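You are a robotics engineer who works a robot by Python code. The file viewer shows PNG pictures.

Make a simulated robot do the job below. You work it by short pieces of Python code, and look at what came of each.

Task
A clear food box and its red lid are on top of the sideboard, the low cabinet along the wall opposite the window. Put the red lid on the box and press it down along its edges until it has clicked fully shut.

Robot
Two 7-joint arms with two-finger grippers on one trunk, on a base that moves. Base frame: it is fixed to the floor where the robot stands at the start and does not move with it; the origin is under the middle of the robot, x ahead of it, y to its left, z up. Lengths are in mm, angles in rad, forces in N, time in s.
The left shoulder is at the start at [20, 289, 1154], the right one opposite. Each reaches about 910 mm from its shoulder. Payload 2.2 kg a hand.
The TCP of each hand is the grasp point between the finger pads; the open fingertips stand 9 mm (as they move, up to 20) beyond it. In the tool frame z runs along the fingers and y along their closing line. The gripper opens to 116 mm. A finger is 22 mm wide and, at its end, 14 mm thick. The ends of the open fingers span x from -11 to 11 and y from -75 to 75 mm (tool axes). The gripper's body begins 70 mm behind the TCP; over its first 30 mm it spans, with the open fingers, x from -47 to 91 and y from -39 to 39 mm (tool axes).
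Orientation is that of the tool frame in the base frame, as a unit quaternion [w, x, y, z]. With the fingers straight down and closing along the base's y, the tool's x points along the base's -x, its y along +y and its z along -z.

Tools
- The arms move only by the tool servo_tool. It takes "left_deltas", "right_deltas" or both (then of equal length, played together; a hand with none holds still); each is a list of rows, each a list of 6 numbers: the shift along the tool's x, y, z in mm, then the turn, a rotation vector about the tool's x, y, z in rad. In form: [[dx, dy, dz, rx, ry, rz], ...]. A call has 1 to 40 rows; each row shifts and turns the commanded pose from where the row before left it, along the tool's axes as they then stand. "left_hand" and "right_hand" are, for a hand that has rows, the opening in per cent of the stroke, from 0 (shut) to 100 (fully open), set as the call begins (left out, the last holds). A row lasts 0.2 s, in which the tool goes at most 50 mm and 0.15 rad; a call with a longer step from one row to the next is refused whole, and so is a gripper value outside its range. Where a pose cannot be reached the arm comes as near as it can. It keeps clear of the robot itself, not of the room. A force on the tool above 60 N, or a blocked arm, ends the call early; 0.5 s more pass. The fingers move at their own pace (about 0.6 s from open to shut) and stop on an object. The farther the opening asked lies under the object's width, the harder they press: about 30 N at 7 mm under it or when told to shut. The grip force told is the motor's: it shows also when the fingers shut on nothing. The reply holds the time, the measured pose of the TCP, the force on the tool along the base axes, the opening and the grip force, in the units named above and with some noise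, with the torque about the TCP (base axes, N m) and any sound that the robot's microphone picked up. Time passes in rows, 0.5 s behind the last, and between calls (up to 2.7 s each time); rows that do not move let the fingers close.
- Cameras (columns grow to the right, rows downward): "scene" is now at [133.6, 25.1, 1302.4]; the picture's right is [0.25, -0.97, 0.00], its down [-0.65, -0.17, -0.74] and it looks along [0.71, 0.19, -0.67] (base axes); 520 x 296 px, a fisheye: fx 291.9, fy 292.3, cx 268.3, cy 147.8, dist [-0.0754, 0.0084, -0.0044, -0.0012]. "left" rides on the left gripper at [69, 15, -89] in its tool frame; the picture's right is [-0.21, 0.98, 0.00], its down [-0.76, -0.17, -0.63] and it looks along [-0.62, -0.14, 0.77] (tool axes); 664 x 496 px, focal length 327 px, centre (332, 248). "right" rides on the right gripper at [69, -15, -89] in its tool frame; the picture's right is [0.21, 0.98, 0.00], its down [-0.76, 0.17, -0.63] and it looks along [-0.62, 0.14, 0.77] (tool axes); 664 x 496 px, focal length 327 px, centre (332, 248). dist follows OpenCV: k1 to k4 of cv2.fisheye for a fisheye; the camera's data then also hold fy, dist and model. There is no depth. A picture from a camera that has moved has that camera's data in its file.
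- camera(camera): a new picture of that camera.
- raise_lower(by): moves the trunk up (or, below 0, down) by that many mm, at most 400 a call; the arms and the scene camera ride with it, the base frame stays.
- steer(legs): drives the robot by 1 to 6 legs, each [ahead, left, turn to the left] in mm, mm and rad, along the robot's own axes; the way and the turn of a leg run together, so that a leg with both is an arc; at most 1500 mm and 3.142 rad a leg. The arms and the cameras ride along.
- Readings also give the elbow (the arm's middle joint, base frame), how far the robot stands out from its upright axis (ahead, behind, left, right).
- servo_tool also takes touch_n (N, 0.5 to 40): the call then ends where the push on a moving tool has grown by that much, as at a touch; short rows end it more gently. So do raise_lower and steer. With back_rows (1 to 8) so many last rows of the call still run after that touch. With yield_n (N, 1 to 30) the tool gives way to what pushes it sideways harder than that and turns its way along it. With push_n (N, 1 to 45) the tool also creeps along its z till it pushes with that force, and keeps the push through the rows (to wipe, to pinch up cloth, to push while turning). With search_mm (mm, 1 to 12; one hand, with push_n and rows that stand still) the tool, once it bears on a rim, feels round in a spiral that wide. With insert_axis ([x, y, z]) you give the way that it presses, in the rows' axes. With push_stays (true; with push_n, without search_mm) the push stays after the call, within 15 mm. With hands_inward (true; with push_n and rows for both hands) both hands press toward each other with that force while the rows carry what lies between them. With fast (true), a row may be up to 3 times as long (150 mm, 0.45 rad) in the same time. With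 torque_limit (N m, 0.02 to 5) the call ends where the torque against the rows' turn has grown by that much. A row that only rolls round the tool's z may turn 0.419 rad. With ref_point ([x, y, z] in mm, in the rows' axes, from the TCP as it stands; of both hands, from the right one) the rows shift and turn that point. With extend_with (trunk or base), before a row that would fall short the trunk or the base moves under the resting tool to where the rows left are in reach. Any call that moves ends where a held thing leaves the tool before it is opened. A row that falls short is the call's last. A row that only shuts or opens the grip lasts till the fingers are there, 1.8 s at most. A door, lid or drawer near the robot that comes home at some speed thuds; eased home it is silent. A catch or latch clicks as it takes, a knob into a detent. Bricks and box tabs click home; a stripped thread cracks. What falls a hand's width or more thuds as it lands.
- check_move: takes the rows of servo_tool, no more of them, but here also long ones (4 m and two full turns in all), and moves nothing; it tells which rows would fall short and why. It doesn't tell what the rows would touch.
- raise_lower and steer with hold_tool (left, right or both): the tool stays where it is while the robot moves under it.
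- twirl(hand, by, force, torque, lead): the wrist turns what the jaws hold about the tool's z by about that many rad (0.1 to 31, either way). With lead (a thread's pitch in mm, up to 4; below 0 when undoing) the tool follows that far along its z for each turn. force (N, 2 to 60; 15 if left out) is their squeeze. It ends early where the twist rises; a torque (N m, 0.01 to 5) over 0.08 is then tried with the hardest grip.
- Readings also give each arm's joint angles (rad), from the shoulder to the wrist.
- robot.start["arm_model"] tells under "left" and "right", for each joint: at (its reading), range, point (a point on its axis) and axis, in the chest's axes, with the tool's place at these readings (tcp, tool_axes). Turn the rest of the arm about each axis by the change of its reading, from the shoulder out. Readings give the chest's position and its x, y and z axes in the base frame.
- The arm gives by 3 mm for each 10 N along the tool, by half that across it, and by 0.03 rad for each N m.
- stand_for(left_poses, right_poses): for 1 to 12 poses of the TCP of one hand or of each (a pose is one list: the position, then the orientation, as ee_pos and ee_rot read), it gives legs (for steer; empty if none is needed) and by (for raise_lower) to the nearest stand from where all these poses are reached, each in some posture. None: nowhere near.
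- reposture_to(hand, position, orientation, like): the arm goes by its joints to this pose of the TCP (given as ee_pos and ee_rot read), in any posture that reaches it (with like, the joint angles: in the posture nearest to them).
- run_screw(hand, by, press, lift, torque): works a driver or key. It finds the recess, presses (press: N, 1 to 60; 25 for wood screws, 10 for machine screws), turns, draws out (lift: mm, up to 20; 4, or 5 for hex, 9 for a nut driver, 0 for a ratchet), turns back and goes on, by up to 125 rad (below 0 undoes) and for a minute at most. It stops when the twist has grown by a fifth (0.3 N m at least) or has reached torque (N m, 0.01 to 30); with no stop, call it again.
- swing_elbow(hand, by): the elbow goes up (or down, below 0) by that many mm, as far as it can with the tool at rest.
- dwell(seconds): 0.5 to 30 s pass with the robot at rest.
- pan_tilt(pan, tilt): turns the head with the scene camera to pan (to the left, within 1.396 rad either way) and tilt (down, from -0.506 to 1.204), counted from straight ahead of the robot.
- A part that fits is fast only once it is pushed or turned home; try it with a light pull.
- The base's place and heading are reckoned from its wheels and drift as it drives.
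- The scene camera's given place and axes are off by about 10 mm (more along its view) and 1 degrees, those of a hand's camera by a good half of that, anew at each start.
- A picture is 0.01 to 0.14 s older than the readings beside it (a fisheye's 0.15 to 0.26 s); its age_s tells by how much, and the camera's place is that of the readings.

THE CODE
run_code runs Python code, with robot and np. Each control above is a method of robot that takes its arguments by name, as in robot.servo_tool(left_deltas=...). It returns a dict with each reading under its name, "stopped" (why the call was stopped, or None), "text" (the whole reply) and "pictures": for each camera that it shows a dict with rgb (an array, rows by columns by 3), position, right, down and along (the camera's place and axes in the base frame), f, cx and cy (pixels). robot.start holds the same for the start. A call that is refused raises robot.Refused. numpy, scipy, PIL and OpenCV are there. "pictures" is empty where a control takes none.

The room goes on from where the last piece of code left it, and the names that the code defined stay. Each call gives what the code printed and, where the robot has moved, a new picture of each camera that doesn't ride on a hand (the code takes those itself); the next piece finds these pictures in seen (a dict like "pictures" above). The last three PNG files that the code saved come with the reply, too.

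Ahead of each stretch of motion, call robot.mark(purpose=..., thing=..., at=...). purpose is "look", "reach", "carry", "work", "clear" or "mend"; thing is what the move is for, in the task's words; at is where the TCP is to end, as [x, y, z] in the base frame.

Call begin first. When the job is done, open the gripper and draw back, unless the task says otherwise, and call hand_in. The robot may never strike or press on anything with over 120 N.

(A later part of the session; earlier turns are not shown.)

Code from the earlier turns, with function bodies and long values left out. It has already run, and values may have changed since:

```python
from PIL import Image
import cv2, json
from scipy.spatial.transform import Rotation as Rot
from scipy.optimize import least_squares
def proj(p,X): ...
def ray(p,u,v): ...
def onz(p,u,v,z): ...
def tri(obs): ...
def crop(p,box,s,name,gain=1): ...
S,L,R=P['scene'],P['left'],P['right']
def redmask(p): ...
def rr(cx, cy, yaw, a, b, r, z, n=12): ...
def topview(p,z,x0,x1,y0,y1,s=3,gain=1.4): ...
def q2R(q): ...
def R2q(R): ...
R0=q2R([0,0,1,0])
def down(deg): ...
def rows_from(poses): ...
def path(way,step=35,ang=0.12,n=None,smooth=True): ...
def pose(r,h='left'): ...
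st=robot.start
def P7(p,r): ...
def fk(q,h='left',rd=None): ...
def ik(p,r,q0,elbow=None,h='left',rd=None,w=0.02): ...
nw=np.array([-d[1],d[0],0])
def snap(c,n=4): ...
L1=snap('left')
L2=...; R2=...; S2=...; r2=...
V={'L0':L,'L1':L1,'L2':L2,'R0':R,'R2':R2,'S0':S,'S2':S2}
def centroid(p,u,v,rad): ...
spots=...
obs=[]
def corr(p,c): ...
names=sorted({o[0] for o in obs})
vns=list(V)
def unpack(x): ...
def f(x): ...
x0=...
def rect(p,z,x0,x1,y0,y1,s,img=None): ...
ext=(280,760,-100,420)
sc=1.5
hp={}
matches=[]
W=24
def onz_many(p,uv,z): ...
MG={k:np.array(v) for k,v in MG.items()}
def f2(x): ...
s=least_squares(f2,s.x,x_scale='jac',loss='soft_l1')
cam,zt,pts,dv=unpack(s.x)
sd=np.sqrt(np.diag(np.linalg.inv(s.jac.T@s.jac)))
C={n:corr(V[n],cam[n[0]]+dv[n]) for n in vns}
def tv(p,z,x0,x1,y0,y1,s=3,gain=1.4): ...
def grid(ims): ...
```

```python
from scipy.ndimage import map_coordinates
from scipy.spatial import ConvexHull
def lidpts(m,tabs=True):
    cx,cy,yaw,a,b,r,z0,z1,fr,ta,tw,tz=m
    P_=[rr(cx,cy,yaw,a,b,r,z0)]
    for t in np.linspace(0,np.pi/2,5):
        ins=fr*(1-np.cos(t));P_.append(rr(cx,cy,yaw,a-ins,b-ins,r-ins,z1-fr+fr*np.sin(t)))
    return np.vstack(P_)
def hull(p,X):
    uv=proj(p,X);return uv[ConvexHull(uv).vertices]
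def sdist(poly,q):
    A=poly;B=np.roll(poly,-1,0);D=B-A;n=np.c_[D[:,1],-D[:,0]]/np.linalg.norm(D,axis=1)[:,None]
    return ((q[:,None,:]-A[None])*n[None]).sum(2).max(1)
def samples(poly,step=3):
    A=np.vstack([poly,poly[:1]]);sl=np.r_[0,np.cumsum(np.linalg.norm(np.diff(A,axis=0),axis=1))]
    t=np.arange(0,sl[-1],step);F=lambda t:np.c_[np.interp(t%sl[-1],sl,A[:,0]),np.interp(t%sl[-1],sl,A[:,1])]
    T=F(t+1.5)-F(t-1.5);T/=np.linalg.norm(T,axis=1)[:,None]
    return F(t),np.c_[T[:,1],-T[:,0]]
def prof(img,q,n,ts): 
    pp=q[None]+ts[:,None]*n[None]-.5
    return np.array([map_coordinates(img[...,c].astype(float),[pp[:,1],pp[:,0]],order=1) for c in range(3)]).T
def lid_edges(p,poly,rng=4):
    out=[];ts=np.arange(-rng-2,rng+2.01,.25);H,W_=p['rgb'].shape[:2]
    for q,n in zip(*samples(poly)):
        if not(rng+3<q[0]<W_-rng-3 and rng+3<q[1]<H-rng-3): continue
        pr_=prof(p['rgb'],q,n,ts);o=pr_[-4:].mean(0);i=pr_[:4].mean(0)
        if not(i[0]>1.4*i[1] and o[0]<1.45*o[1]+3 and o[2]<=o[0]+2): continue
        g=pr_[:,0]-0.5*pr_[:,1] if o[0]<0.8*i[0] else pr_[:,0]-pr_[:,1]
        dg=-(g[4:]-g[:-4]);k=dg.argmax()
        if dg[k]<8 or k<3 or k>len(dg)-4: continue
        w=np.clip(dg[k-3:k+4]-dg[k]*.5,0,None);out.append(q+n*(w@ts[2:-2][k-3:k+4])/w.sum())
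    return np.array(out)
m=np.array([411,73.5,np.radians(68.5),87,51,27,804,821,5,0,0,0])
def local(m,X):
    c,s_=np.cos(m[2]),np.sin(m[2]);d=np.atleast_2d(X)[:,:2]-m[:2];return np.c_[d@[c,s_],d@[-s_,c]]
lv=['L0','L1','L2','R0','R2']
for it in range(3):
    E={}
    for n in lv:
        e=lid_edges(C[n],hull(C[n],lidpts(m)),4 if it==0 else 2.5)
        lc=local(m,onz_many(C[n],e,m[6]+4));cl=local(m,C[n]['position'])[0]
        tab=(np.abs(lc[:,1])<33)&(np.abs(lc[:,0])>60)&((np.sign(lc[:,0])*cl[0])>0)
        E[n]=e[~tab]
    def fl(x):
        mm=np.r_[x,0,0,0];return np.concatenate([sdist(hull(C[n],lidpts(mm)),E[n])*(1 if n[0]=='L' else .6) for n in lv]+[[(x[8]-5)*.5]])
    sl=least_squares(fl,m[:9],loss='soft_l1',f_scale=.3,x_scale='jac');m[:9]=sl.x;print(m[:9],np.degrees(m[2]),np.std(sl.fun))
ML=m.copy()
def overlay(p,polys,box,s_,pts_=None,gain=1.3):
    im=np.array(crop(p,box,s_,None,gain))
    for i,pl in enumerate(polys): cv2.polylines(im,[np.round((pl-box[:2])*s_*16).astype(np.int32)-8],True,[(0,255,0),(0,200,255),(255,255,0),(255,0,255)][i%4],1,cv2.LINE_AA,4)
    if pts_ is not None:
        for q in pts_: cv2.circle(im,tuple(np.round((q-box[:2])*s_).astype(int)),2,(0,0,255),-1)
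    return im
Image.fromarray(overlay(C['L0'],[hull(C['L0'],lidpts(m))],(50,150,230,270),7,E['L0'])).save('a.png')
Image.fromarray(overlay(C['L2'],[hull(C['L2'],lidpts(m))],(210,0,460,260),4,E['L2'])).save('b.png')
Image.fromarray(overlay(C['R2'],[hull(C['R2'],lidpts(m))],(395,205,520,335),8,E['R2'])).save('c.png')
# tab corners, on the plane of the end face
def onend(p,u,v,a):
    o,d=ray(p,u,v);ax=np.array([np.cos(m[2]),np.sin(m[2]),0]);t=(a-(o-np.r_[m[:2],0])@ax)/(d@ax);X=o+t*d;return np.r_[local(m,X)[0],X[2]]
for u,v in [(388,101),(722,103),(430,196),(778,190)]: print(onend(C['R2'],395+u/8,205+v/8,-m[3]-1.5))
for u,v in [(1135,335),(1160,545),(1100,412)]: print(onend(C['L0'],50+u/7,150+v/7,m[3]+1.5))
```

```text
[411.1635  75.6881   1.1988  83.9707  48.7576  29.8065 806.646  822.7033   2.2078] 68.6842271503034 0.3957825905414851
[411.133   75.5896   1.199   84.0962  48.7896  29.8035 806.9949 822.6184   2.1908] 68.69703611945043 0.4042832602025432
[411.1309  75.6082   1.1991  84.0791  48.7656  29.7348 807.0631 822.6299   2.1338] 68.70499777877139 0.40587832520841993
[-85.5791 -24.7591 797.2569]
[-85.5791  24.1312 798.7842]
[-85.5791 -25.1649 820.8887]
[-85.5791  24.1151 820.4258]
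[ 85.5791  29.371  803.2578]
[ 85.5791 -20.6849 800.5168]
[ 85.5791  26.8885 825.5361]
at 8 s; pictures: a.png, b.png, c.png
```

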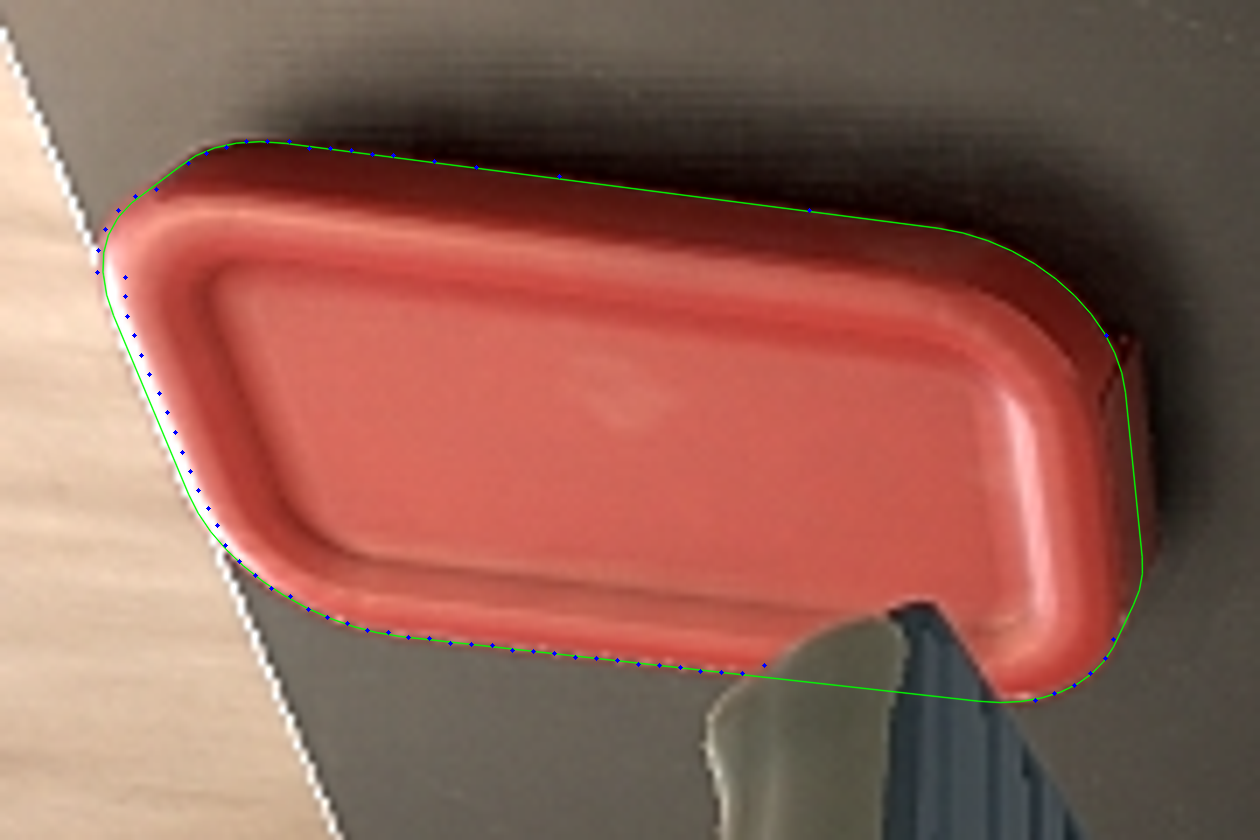

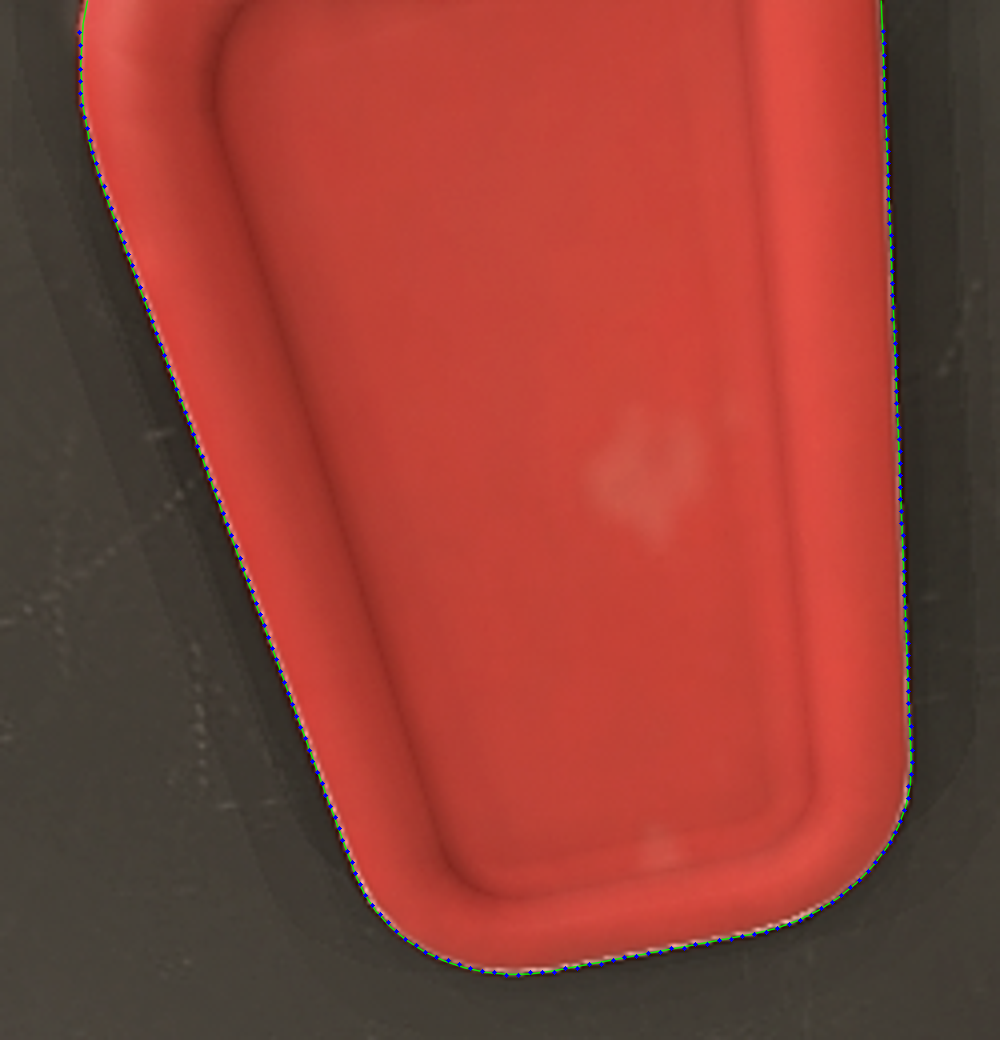

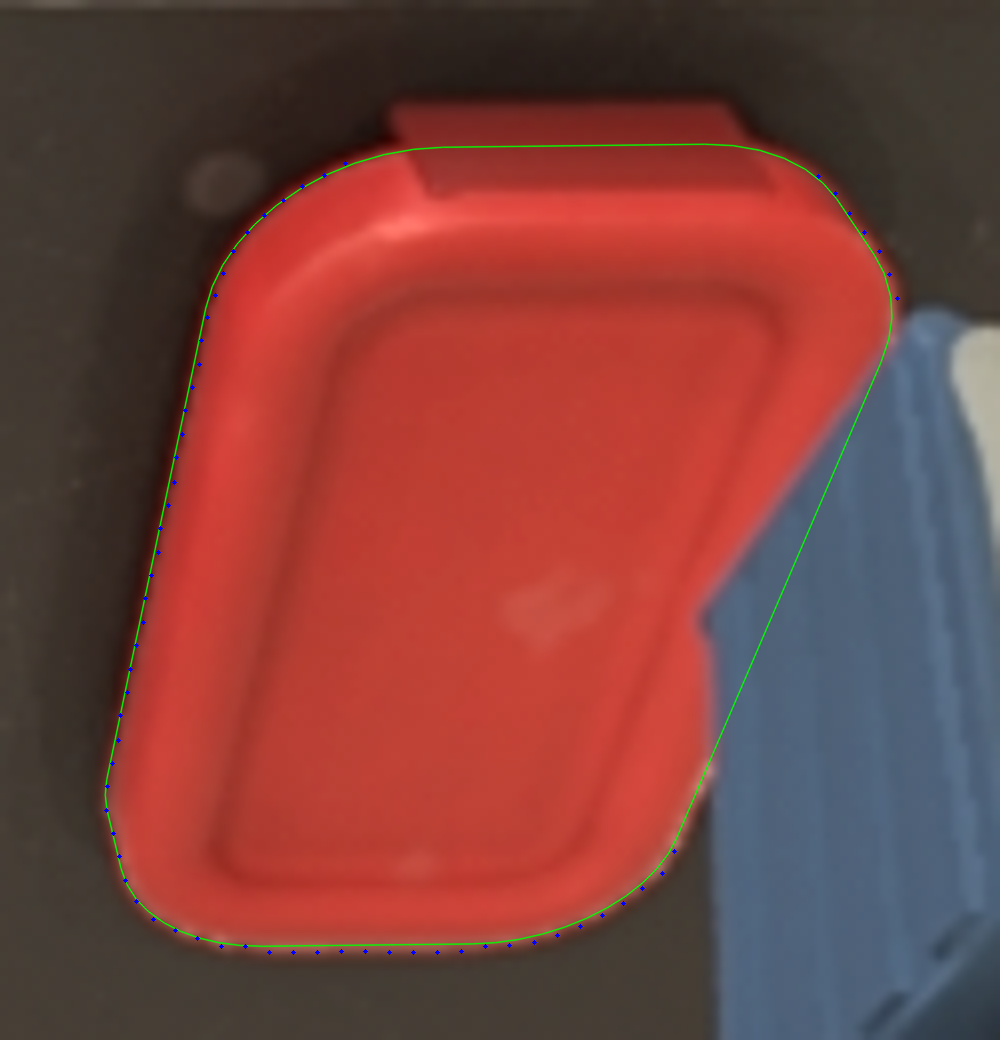

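```python
lc=local(m,onz_many(C['L0'],E['L0'],820));E['L0']=E['L0'][~((lc[:,0]<-75)&(np.abs(lc[:,1])<38))]
sl=least_squares(fl,m[:9],loss='soft_l1',f_scale=.3,x_scale='jac');m[:9]=sl.x;ML=m.copy();print('lid',m[:9],np.degrees(m[2]),np.std(sl.fun))
def boxh(p,b):
    cx,cy,yaw,a,bb,r,z1,t,a1,a2,zb=b
    rim=np.vstack([rr(cx,cy,yaw,a,bb,r,z1),rr(cx,cy,yaw,a,bb,r,z1-t)])
    body=np.vstack([rr(cx,cy,yaw,a-a1,bb-a1,r-a1,z1-t),rr(cx,cy,yaw,a-a2,bb-a2,max(r-a2,3),zb)])
    return hull(p,rim),hull(p,body)
def box_edges(p,polys,rng):
    out=[];ts=np.arange(-rng-1.5,rng+1.51,.25)
    for k_,poly in enumerate(polys):
        Q,N=samples(poly,2.5);keep=sdist(polys[1-k_],Q)>1.0
        for q,n in zip(Q[keep],N[keep]):
            pr_=prof(p['rgb'],q,n,ts);o=pr_[-4:].mean(0)
            if o[2]>o[0]+2 or o[1]>o[0]+4: continue
            g=pr_.mean(1);dg=-(g[4:]-g[:-4])
            if o.mean()>130: dg=-dg;thr=4
            elif o.mean()<85: thr=9
            else: continue
            cand=[k for k in range(3,len(dg)-3) if dg[k]>=max(thr,dg.max()*.55) and dg[k]>=dg[k-1] and dg[k]>=dg[k+1]]
            if not cand: continue
            k=cand[-1];w=np.clip(dg[k-3:k+4]-dg[k]*.5,0,None);out.append(q+n*(w@ts[2:-2][k-3:k+4])/w.sum())
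    return np.array(out)
B=np.array([552,261.5,np.radians(99.3),80.5,45,23,856,3,3,9,798.])
bv=['L0','L1','L2','R0','R2']
for it in range(3):
    EB={n:box_edges(C[n],boxh(C[n],B),3 if it==0 else 1.8) for n in bv}
    def fb(x):
        e=[]
        for n in bv:
            h1,h2=boxh(C[n],x);e.append(np.minimum(sdist(h1,EB[n]),sdist(h2,EB[n]))*(1 if n[0]=='L' else .4))
        return np.concatenate(e+[[(x[10]-798)*.3,(x[7]-3)*.3]])
    sb=least_squares(fb,B,loss='soft_l1',f_scale=.3,x_scale='jac');B=sb.x;print(B,np.degrees(B[2]),np.std(sb.fun))
Image.fromarray(overlay(C['L0'],boxh(C['L0'],B),(235,220,385,330),8,EB['L0'])).save('a.png')
Image.fromarray(overlay(C['L1'],boxh(C['L1'],B),(220,195,420,335),7,EB['L1'],1.1)).save('b.png')
Image.fromarray(overlay(C['L2'],boxh(C['L2'],B),(235,280,420,425),7,EB['L2'],1.1)).save('c.png')
```

```text
lid [410.9865  75.2775   1.199   84.56    48.7655  30.1783 807.0753 822.9317   2.4862] 68.69912813197429 0.27504130179881436
[552.0699 261.6883   1.7217  81.1998  45.5854  28.1398 855.5846   3.7273   4.3872  10.2522 798.3424] 98.64582772962937 0.5258513480245379
[552.0596 261.6735   1.7209  81.2271  45.5859  28.1267 855.6081   3.5836   4.3307  10.4003 798.1368] 98.60250765661647 0.3114160110658103
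[552.0627 261.682    1.721   81.2325  45.5958  28.1337 855.5964   3.5968   4.3899  10.3769 798.1803] 98.60787979057804 0.3144116033567953
at 8 s; pictures: a.png, b.png, c.png
```

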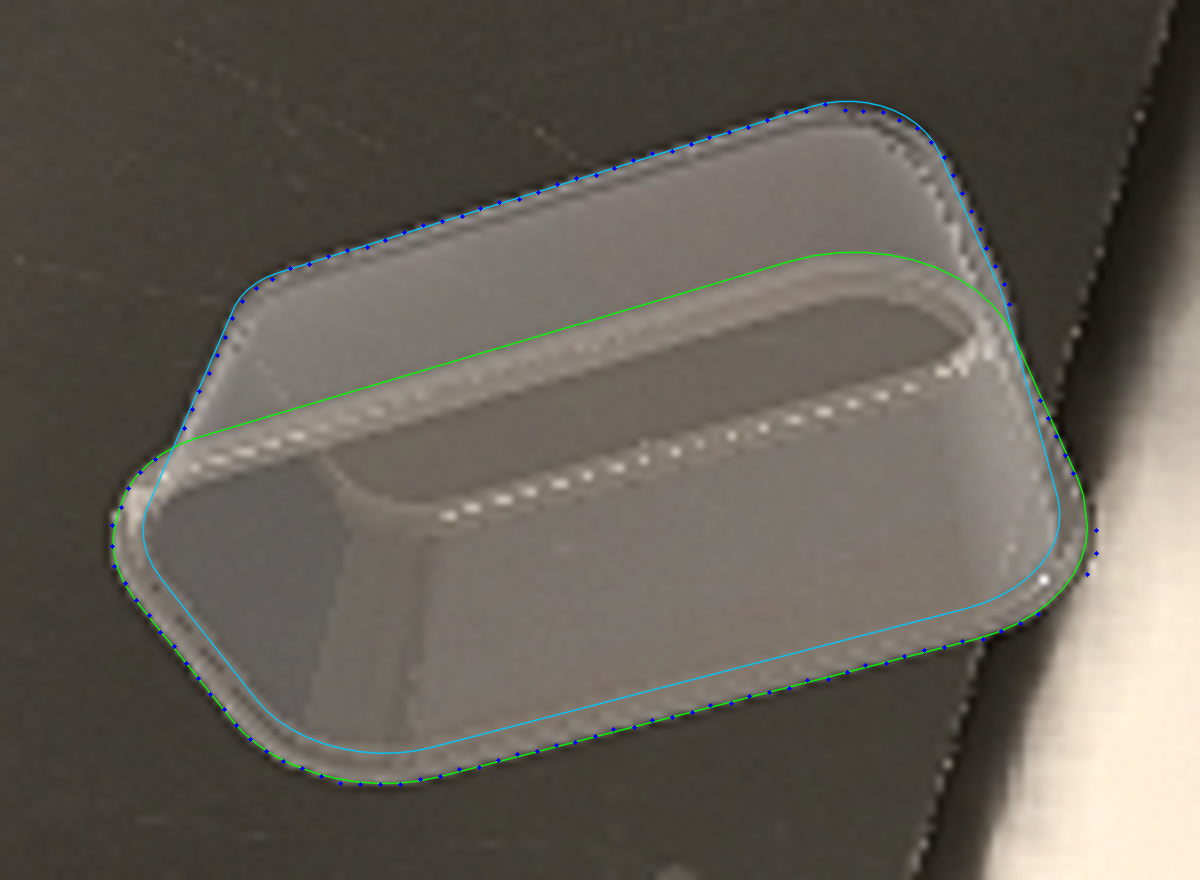

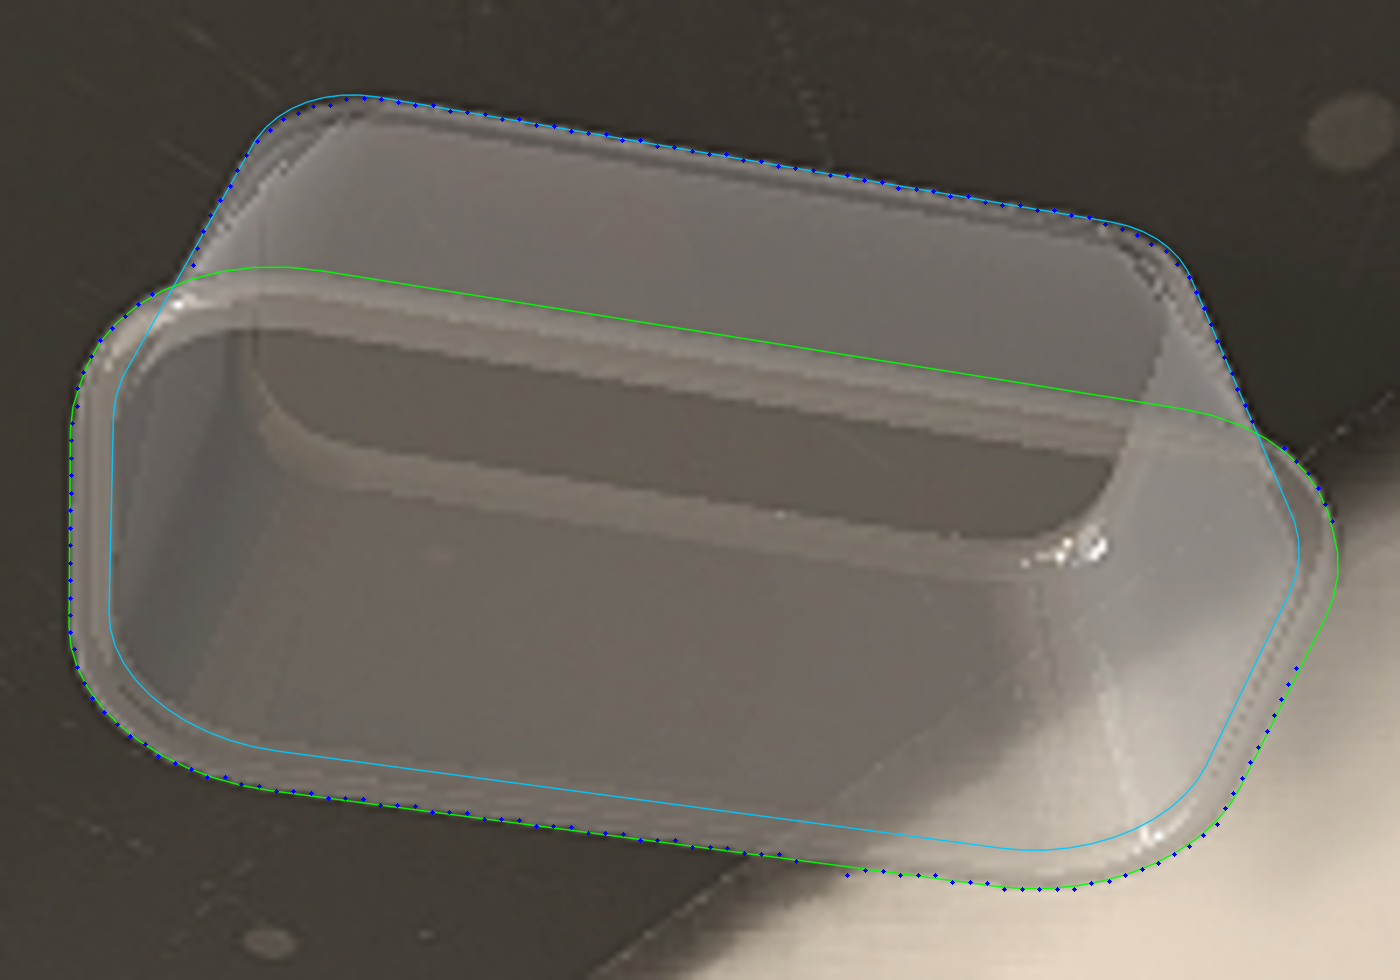

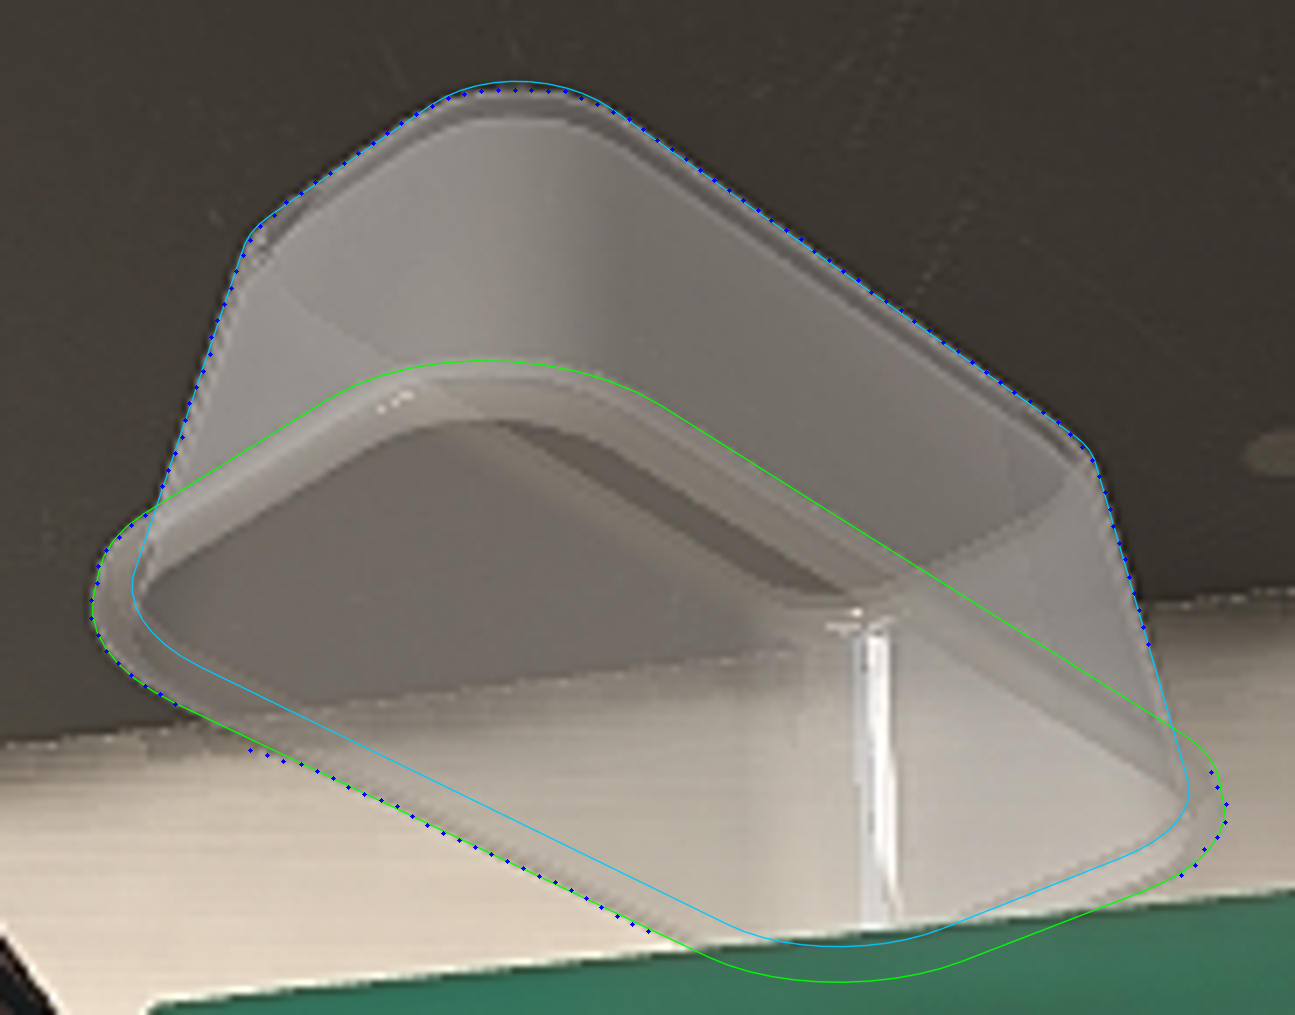

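```python
p2,Rr2=pose(r2)
im=np.array(crop(L2,(130,140,664,380),3,None,1.3))
for cc,col in [(L2,(255,255,0)),(C['L2'],(0,255,0))]:
    for sy in (1,-1):
        X=np.array([[11,57.25*sy,-28],[11,57.25*sy,9],[-11,57.25*sy,9],[-11,57.25*sy,-28]])
        uv=proj(cc,p2+Rr2.apply(X));cv2.polylines(im,[np.round((uv-[130,140])*3).astype(np.int32)],True,col,1,cv2.LINE_AA)
    print(Rr2.inv().apply(cc['position']-p2))
Image.fromarray(im).save('a.png')
```

```text
[ 68.7246  16.7026 -88.9169]
[ 73.2142  10.8313 -88.8957]
at 8 s; pictures: a.png
```

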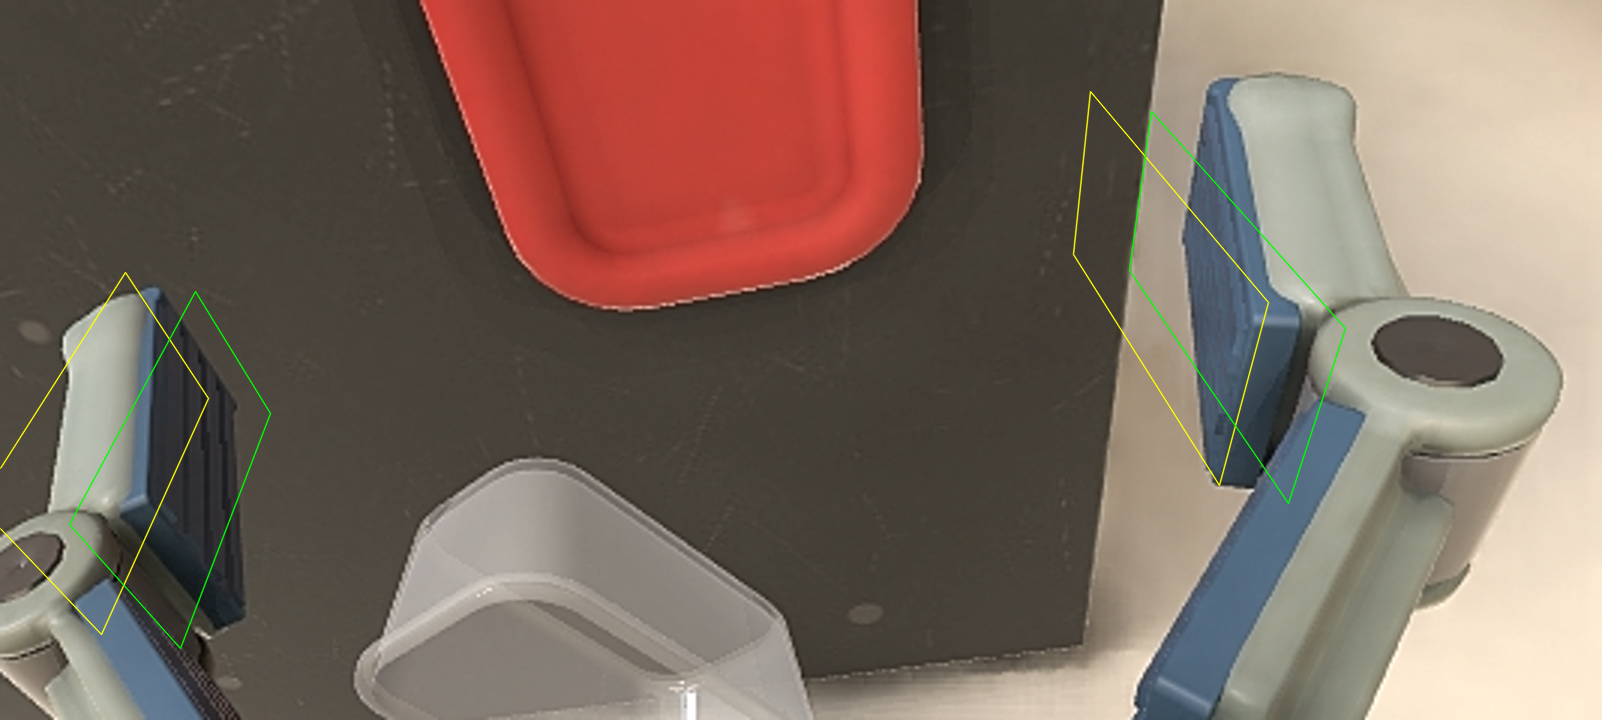

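```python
def camR(p):
    B_=np.array([p['right'],p['down'],p['along']],float).T;return Rot.from_matrix(B_)
ps,Rs=pose(st);mt_p=Rs.inv().apply(L['position']-ps);mt_R=Rs.inv()*camR(L);print(mt_p)
def tool_from(p):
    Rt=camR(p)*mt_R.inv();return np.array(p['position'])-Rt.apply(mt_p),Rt
def show(pz): print(np.round(pz[0],1),np.round((pz[1]*R0.inv()).as_euler('zyx',degrees=True),2))
def now(): return tool_from(robot.camera(camera='left')['pictures']['left'])
show(tool_from(L1));show(tool_from(L2));p=now();show(p)
G=(np.array([ML[0],ML[1],817.5]),down(np.degrees(ML[2])))
mid=(np.array([ML[0],ML[1],865]),G[1])
rows=path([p,mid],n=3,smooth=False)+rows_from([mid]+[(np.array([ML[0],ML[1],z]),G[1]) for z in (847,833,823,817.5)])
print(np.round(rows,3))
robot.mark(purpose='reach',thing='red lid',at=[float(v) for v in G[0]])
r3=robot.servo_tool(left_deltas=rows);print(r3['text'])
L3=snap('left');R3=snap('right');show(tool_from(L3))
crop(L3,(0,0,664,496),2,'a.png',1.2);crop(R3,(360,180,600,400),5,'b.png',1.2)
```

```text
[ 68.9795  15.3    -89.6622]
[410.2 231.2 978.6] [32.91  0.04  0.04]
[417.   78.5 925.2] [67.99 -0.06  0.05]
[417.   78.5 925.2] [67.99 -0.06  0.05]
[[ 1.776  1.481 20.075 -0.     0.    -0.004]
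 [ 1.762  1.483 20.076 -0.     0.    -0.004]
 [ 1.747  1.486 20.077 -0.     0.    -0.004]
 [ 0.     0.    18.     0.     0.     0.   ]
 [ 0.     0.    14.     0.     0.     0.   ]
 [ 0.     0.    10.     0.     0.     0.   ]
 [ 0.     0.     5.5    0.     0.     0.   ]]
time: 9.6
left_ee_pos: [411.2, 74.7, 817.7]
left_ee_rot: [-0.001, -0.564, 0.826, 0.001]
left_ft_force: [0.0, -0.4, 0.1]
left_moment: [0.01, 0.0, -0.02]
left_finger_gap: 114.5
left_gripper_force: 0.0
left_joint angles: [2.199, -0.271, 0.403, 1.895, -0.56, -0.332, 2.182]
left_elbow: [320.4, 177.9, 1338.0]
right_ee_pos: [468.8, -195.9, 1031.7]
right_ee_rot: [0.0, -0.47, 0.882, 0.0]
right_ft_force: [-0.8, 0.1, 0.2]
right_moment: [-0.01, -0.03, 0.0]
right_finger_gap: 114.5
right_gripper_force: 0.1
right_joint angles: [2.065, 0.642, 1.19, 1.888, 1.92, 1.389, -2.983]
right_elbow: [294.1, -483.5, 1289.7]
left joints allow a turn about the tool's z of: [5.76, -0.524]
trunk travel left (down, up): [-298.0, 192.0]
robot x, y, heading: [2.7, 1.1, 0.005]
stands out: [538.0, 274.0, 357.0, 561.0]
chest position: [5.9, -3.0, 1154.0]
chest axes: [[1.0, 0.0, -0.0043], [0.0, 1.0, 0.0018], [0.0043, -0.0018, 1.0]]
head pan, tilt: [0.257, 0.737]
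[411.9  74.8 816.2] [68.66  0.04  0.04]
at 10 s; pictures: scene, a.png, b.png
```

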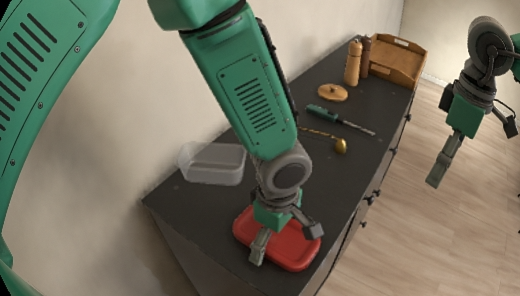

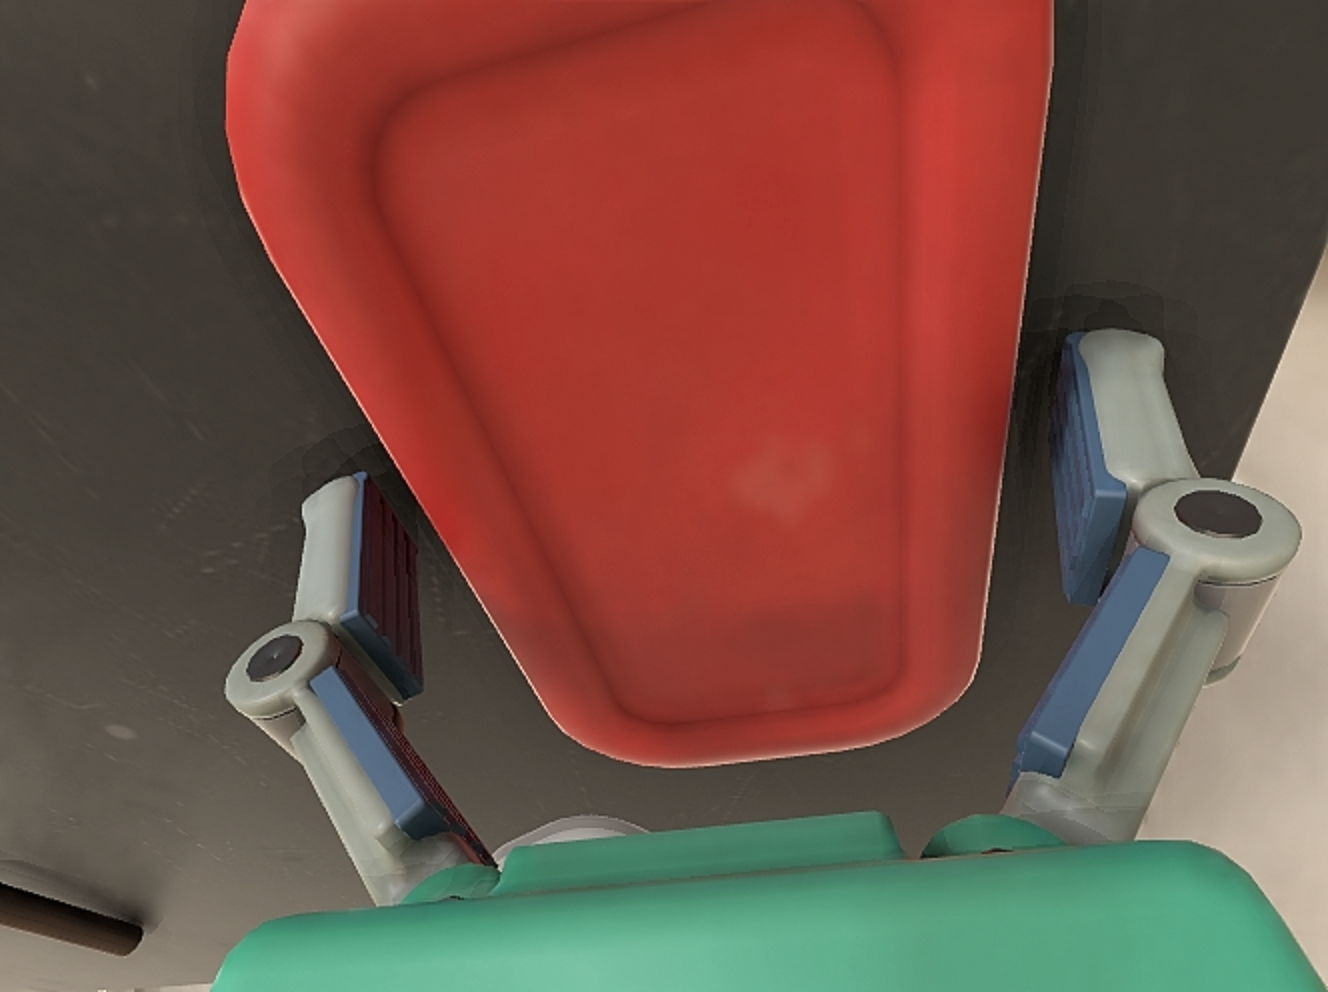

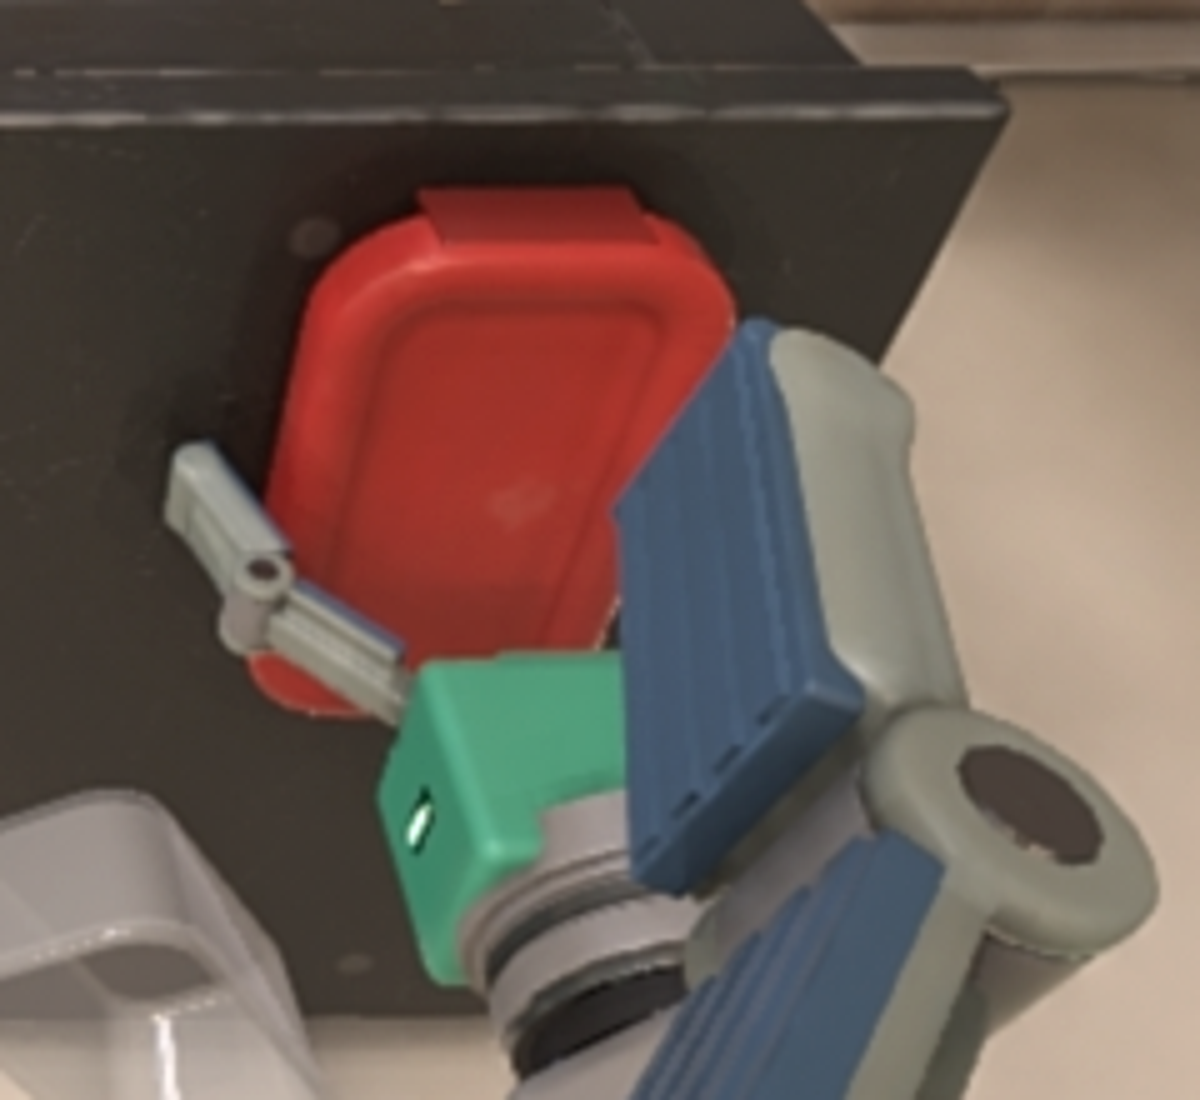

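```python
r4=robot.servo_tool(left_deltas=[[0]*6]*2,left_hand=79);print(r4['text'])
L4=snap('left');R4=snap('right');show(tool_from(L4))
crop(L4,(0,0,664,496),2,'a.png',1.2);crop(R4,(360,180,600,400),5,'b.png',1.2)
```

```text
time: 11.0
left_ee_pos: [411.2, 74.8, 818.3]
left_ee_rot: [-0.001, -0.563, 0.827, 0.002]
left_ft_force: [0.4, -0.4, 1.5]
left_mean force: [0.23, 0.03, 0.45]
left_moment: [0.01, 0.03, -0.03]
left_finger_gap: 97.2
left_gripper_force: 29.7
left_joint angles: [2.201, -0.267, 0.405, 1.897, -0.559, -0.337, 2.18]
left_elbow: [320.1, 179.2, 1338.6]
right_ee_pos: [468.8, -195.8, 1031.7]
right_ee_rot: [0.0, -0.47, 0.882, 0.0]
right_ft_force: [0.5, -1.0, 0.4]
right_mean force: [0.18, -0.01, -0.02]
right_moment: [-0.02, 0.0, 0.02]
right_finger_gap: 114.5
right_gripper_force: 0.0
right_joint angles: [2.065, 0.642, 1.19, 1.887, 1.92, 1.389, -2.983]
right_elbow: [294.1, -483.5, 1289.7]
left joints allow a turn about the tool's z of: [5.76, -0.524]
trunk travel left (down, up): [-298.0, 192.0]
robot x, y, heading: [2.7, 1.1, 0.005]
stands out: [538.0, 274.0, 357.0, 561.0]
chest position: [5.8, -2.9, 1154.0]
chest axes: [[1.0, 0.0, -0.0042], [0.0, 1.0, 0.0018], [0.0042, -0.0018, 1.0]]
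head pan, tilt: [0.257, 0.737]
[410.9  74.8 817. ] [68.56  0.22  0.12]
at 11 s; pictures: scene, a.png, b.png
```

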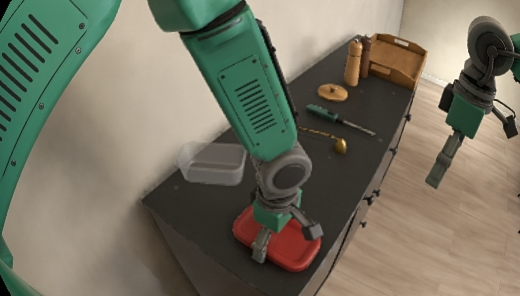

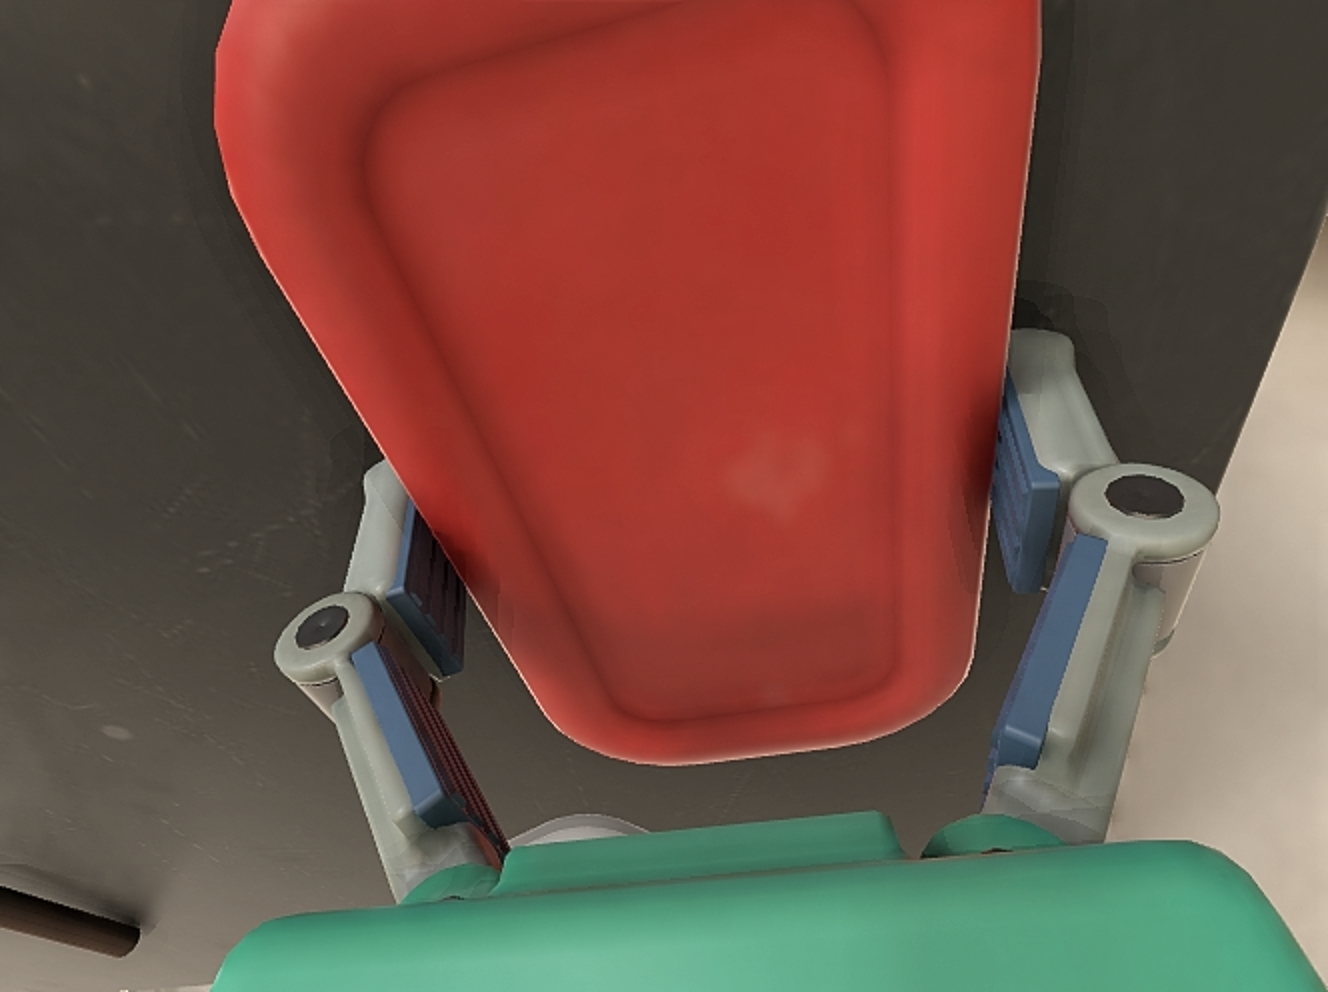

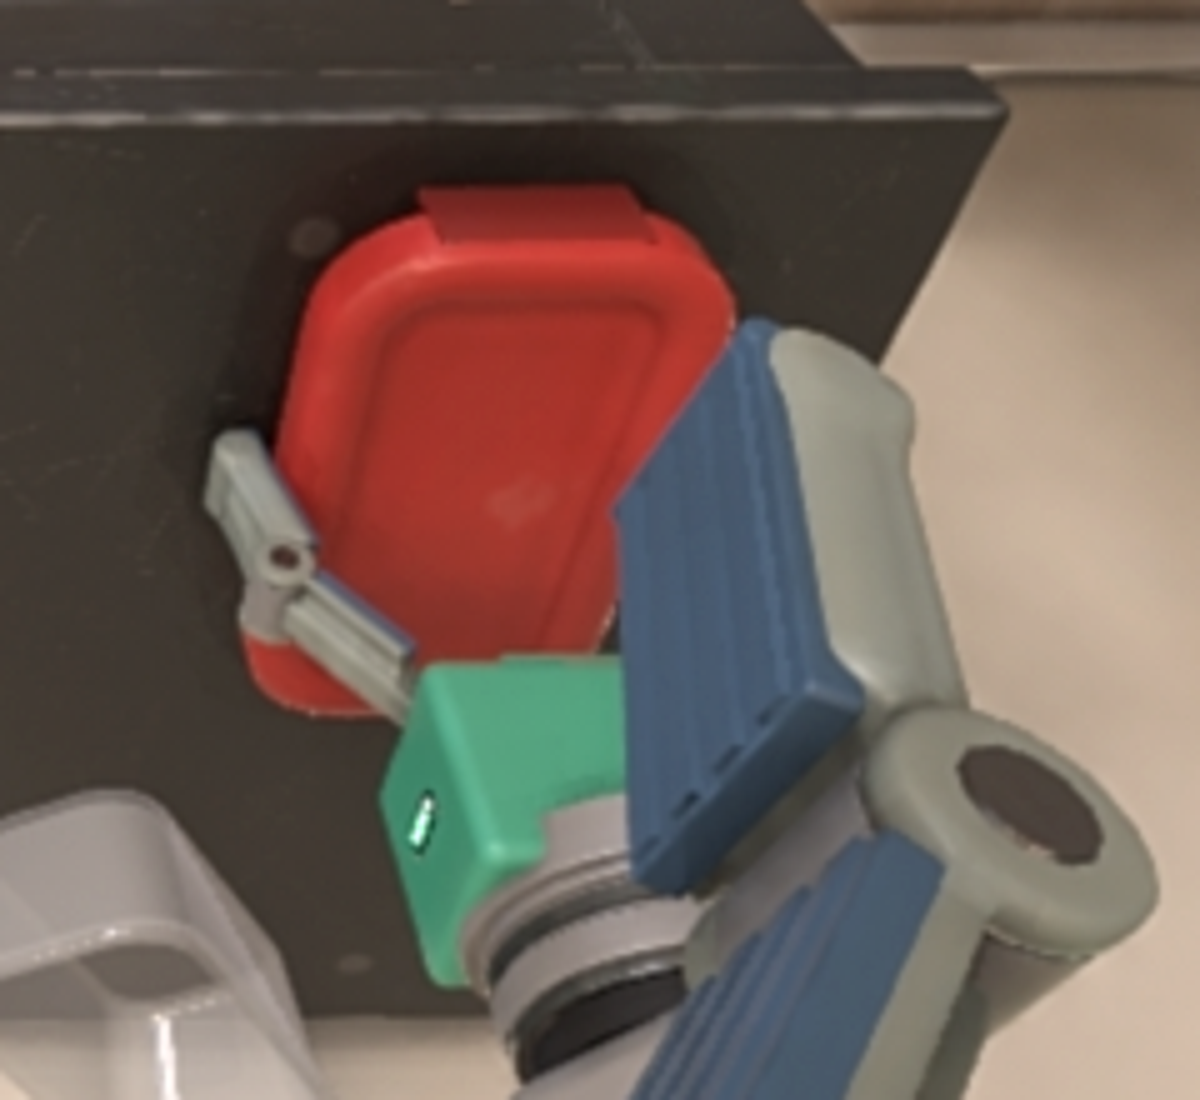

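```python
def lid_in_cam(p,init,rng=5,ML_=None):
    # returns lid frame (origin at centre, skirt top) in base frame for corrected camera p
    base=ML.copy();base[:3]=0;X0=lidpts(base);X0[:,2]-=ML[7]
    def pts_(x): return Rot.from_euler('xyz',x[3:6]).apply(X0)+x[:3]
    x=np.array(init,float)
    for it in range(3):
        e=lid_edges(p,hull(p,pts_(x)),rng if it==0 else 3)
        s_=least_squares(lambda x:sdist(hull(p,pts_(x)),e),x,loss='soft_l1',f_scale=.4,x_scale=[1,1,1,.01,.01,.01]);x=s_.x
    return x,e,hull(p,pts_(x)),np.std(s_.fun)
for Lk,rk in [(L3,r3),(L4,r4)]:
    c=corr(Lk,cam['L']);x,e,h,sd_=lid_in_cam(c,[ML[0],ML[1],ML[7],0,0,ML[2]],7)
    tp,tR=tool_from(Lk);print(x[:3],np.degrees(x[3:]),sd_,len(e),'in tool',tR.inv().apply(x[:3]-tp))
Image.fromarray(overlay(c,[h],(0,0,664,496),2,e)).save('a.png')
# wall
for n,uvs in [('L0',[(724,108),(742,5)]),('R0',[(875,150),(985,5)]),('L2',[(1050,192),(1320,128)]),('R2',[(1060,370),(1320,368)]),('L1',[(790,90),(875,3)])]:
    print(n,[round(nw@onz(C[n],u/2,v/2,0),1) for u,v in uvs])
print('back edge',nw@pts['cw'],[nw@onz(C['L1'],u/2,v/2,zt) for u,v in [(455,785),(830,508)]])
Bc=np.array([B[0],B[1]]);byaw=np.degrees(B[2])
way=[pose(r4),((418,84,862),down(70)),((450,125,902),down(78)),((510,205,910),down(92)),((B[0],B[1],895),down(byaw))]
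rows=path(way,step=28);print(len(rows),np.abs(rows).max(0))
print(robot.check_move(left_deltas=rows)['text'])
```

```text
[411.2458  74.3637 821.4575] [ 0.1044 -0.0938 68.8368] 0.30170557757728766 321 in tool [ 0.6746  0.4301 -5.2108]
[410.9522  73.3643 821.7346] [-0.1902 -0.0596 68.7711] 0.3274952628251052 288 in tool [ 1.3155 -0.5451 -4.7316]
L0 [np.float64(538.8), np.float64(539.4)]
R0 [np.float64(538.9), np.float64(537.4)]
L2 [np.float64(538.2), np.float64(540.9)]
R2 [np.float64(540.4), np.float64(548.1)]
L1 [np.float64(530.4), np.float64(541.8)]
back edge 525.9896890983853 [np.float64(525.2142058364338), np.float64(526.1657225022279)]
12 [24.0446 14.8964 20.1326  0.0021  0.0003  0.0659]
every row is in reach
at 11 s; pictures: scene, a.png
```

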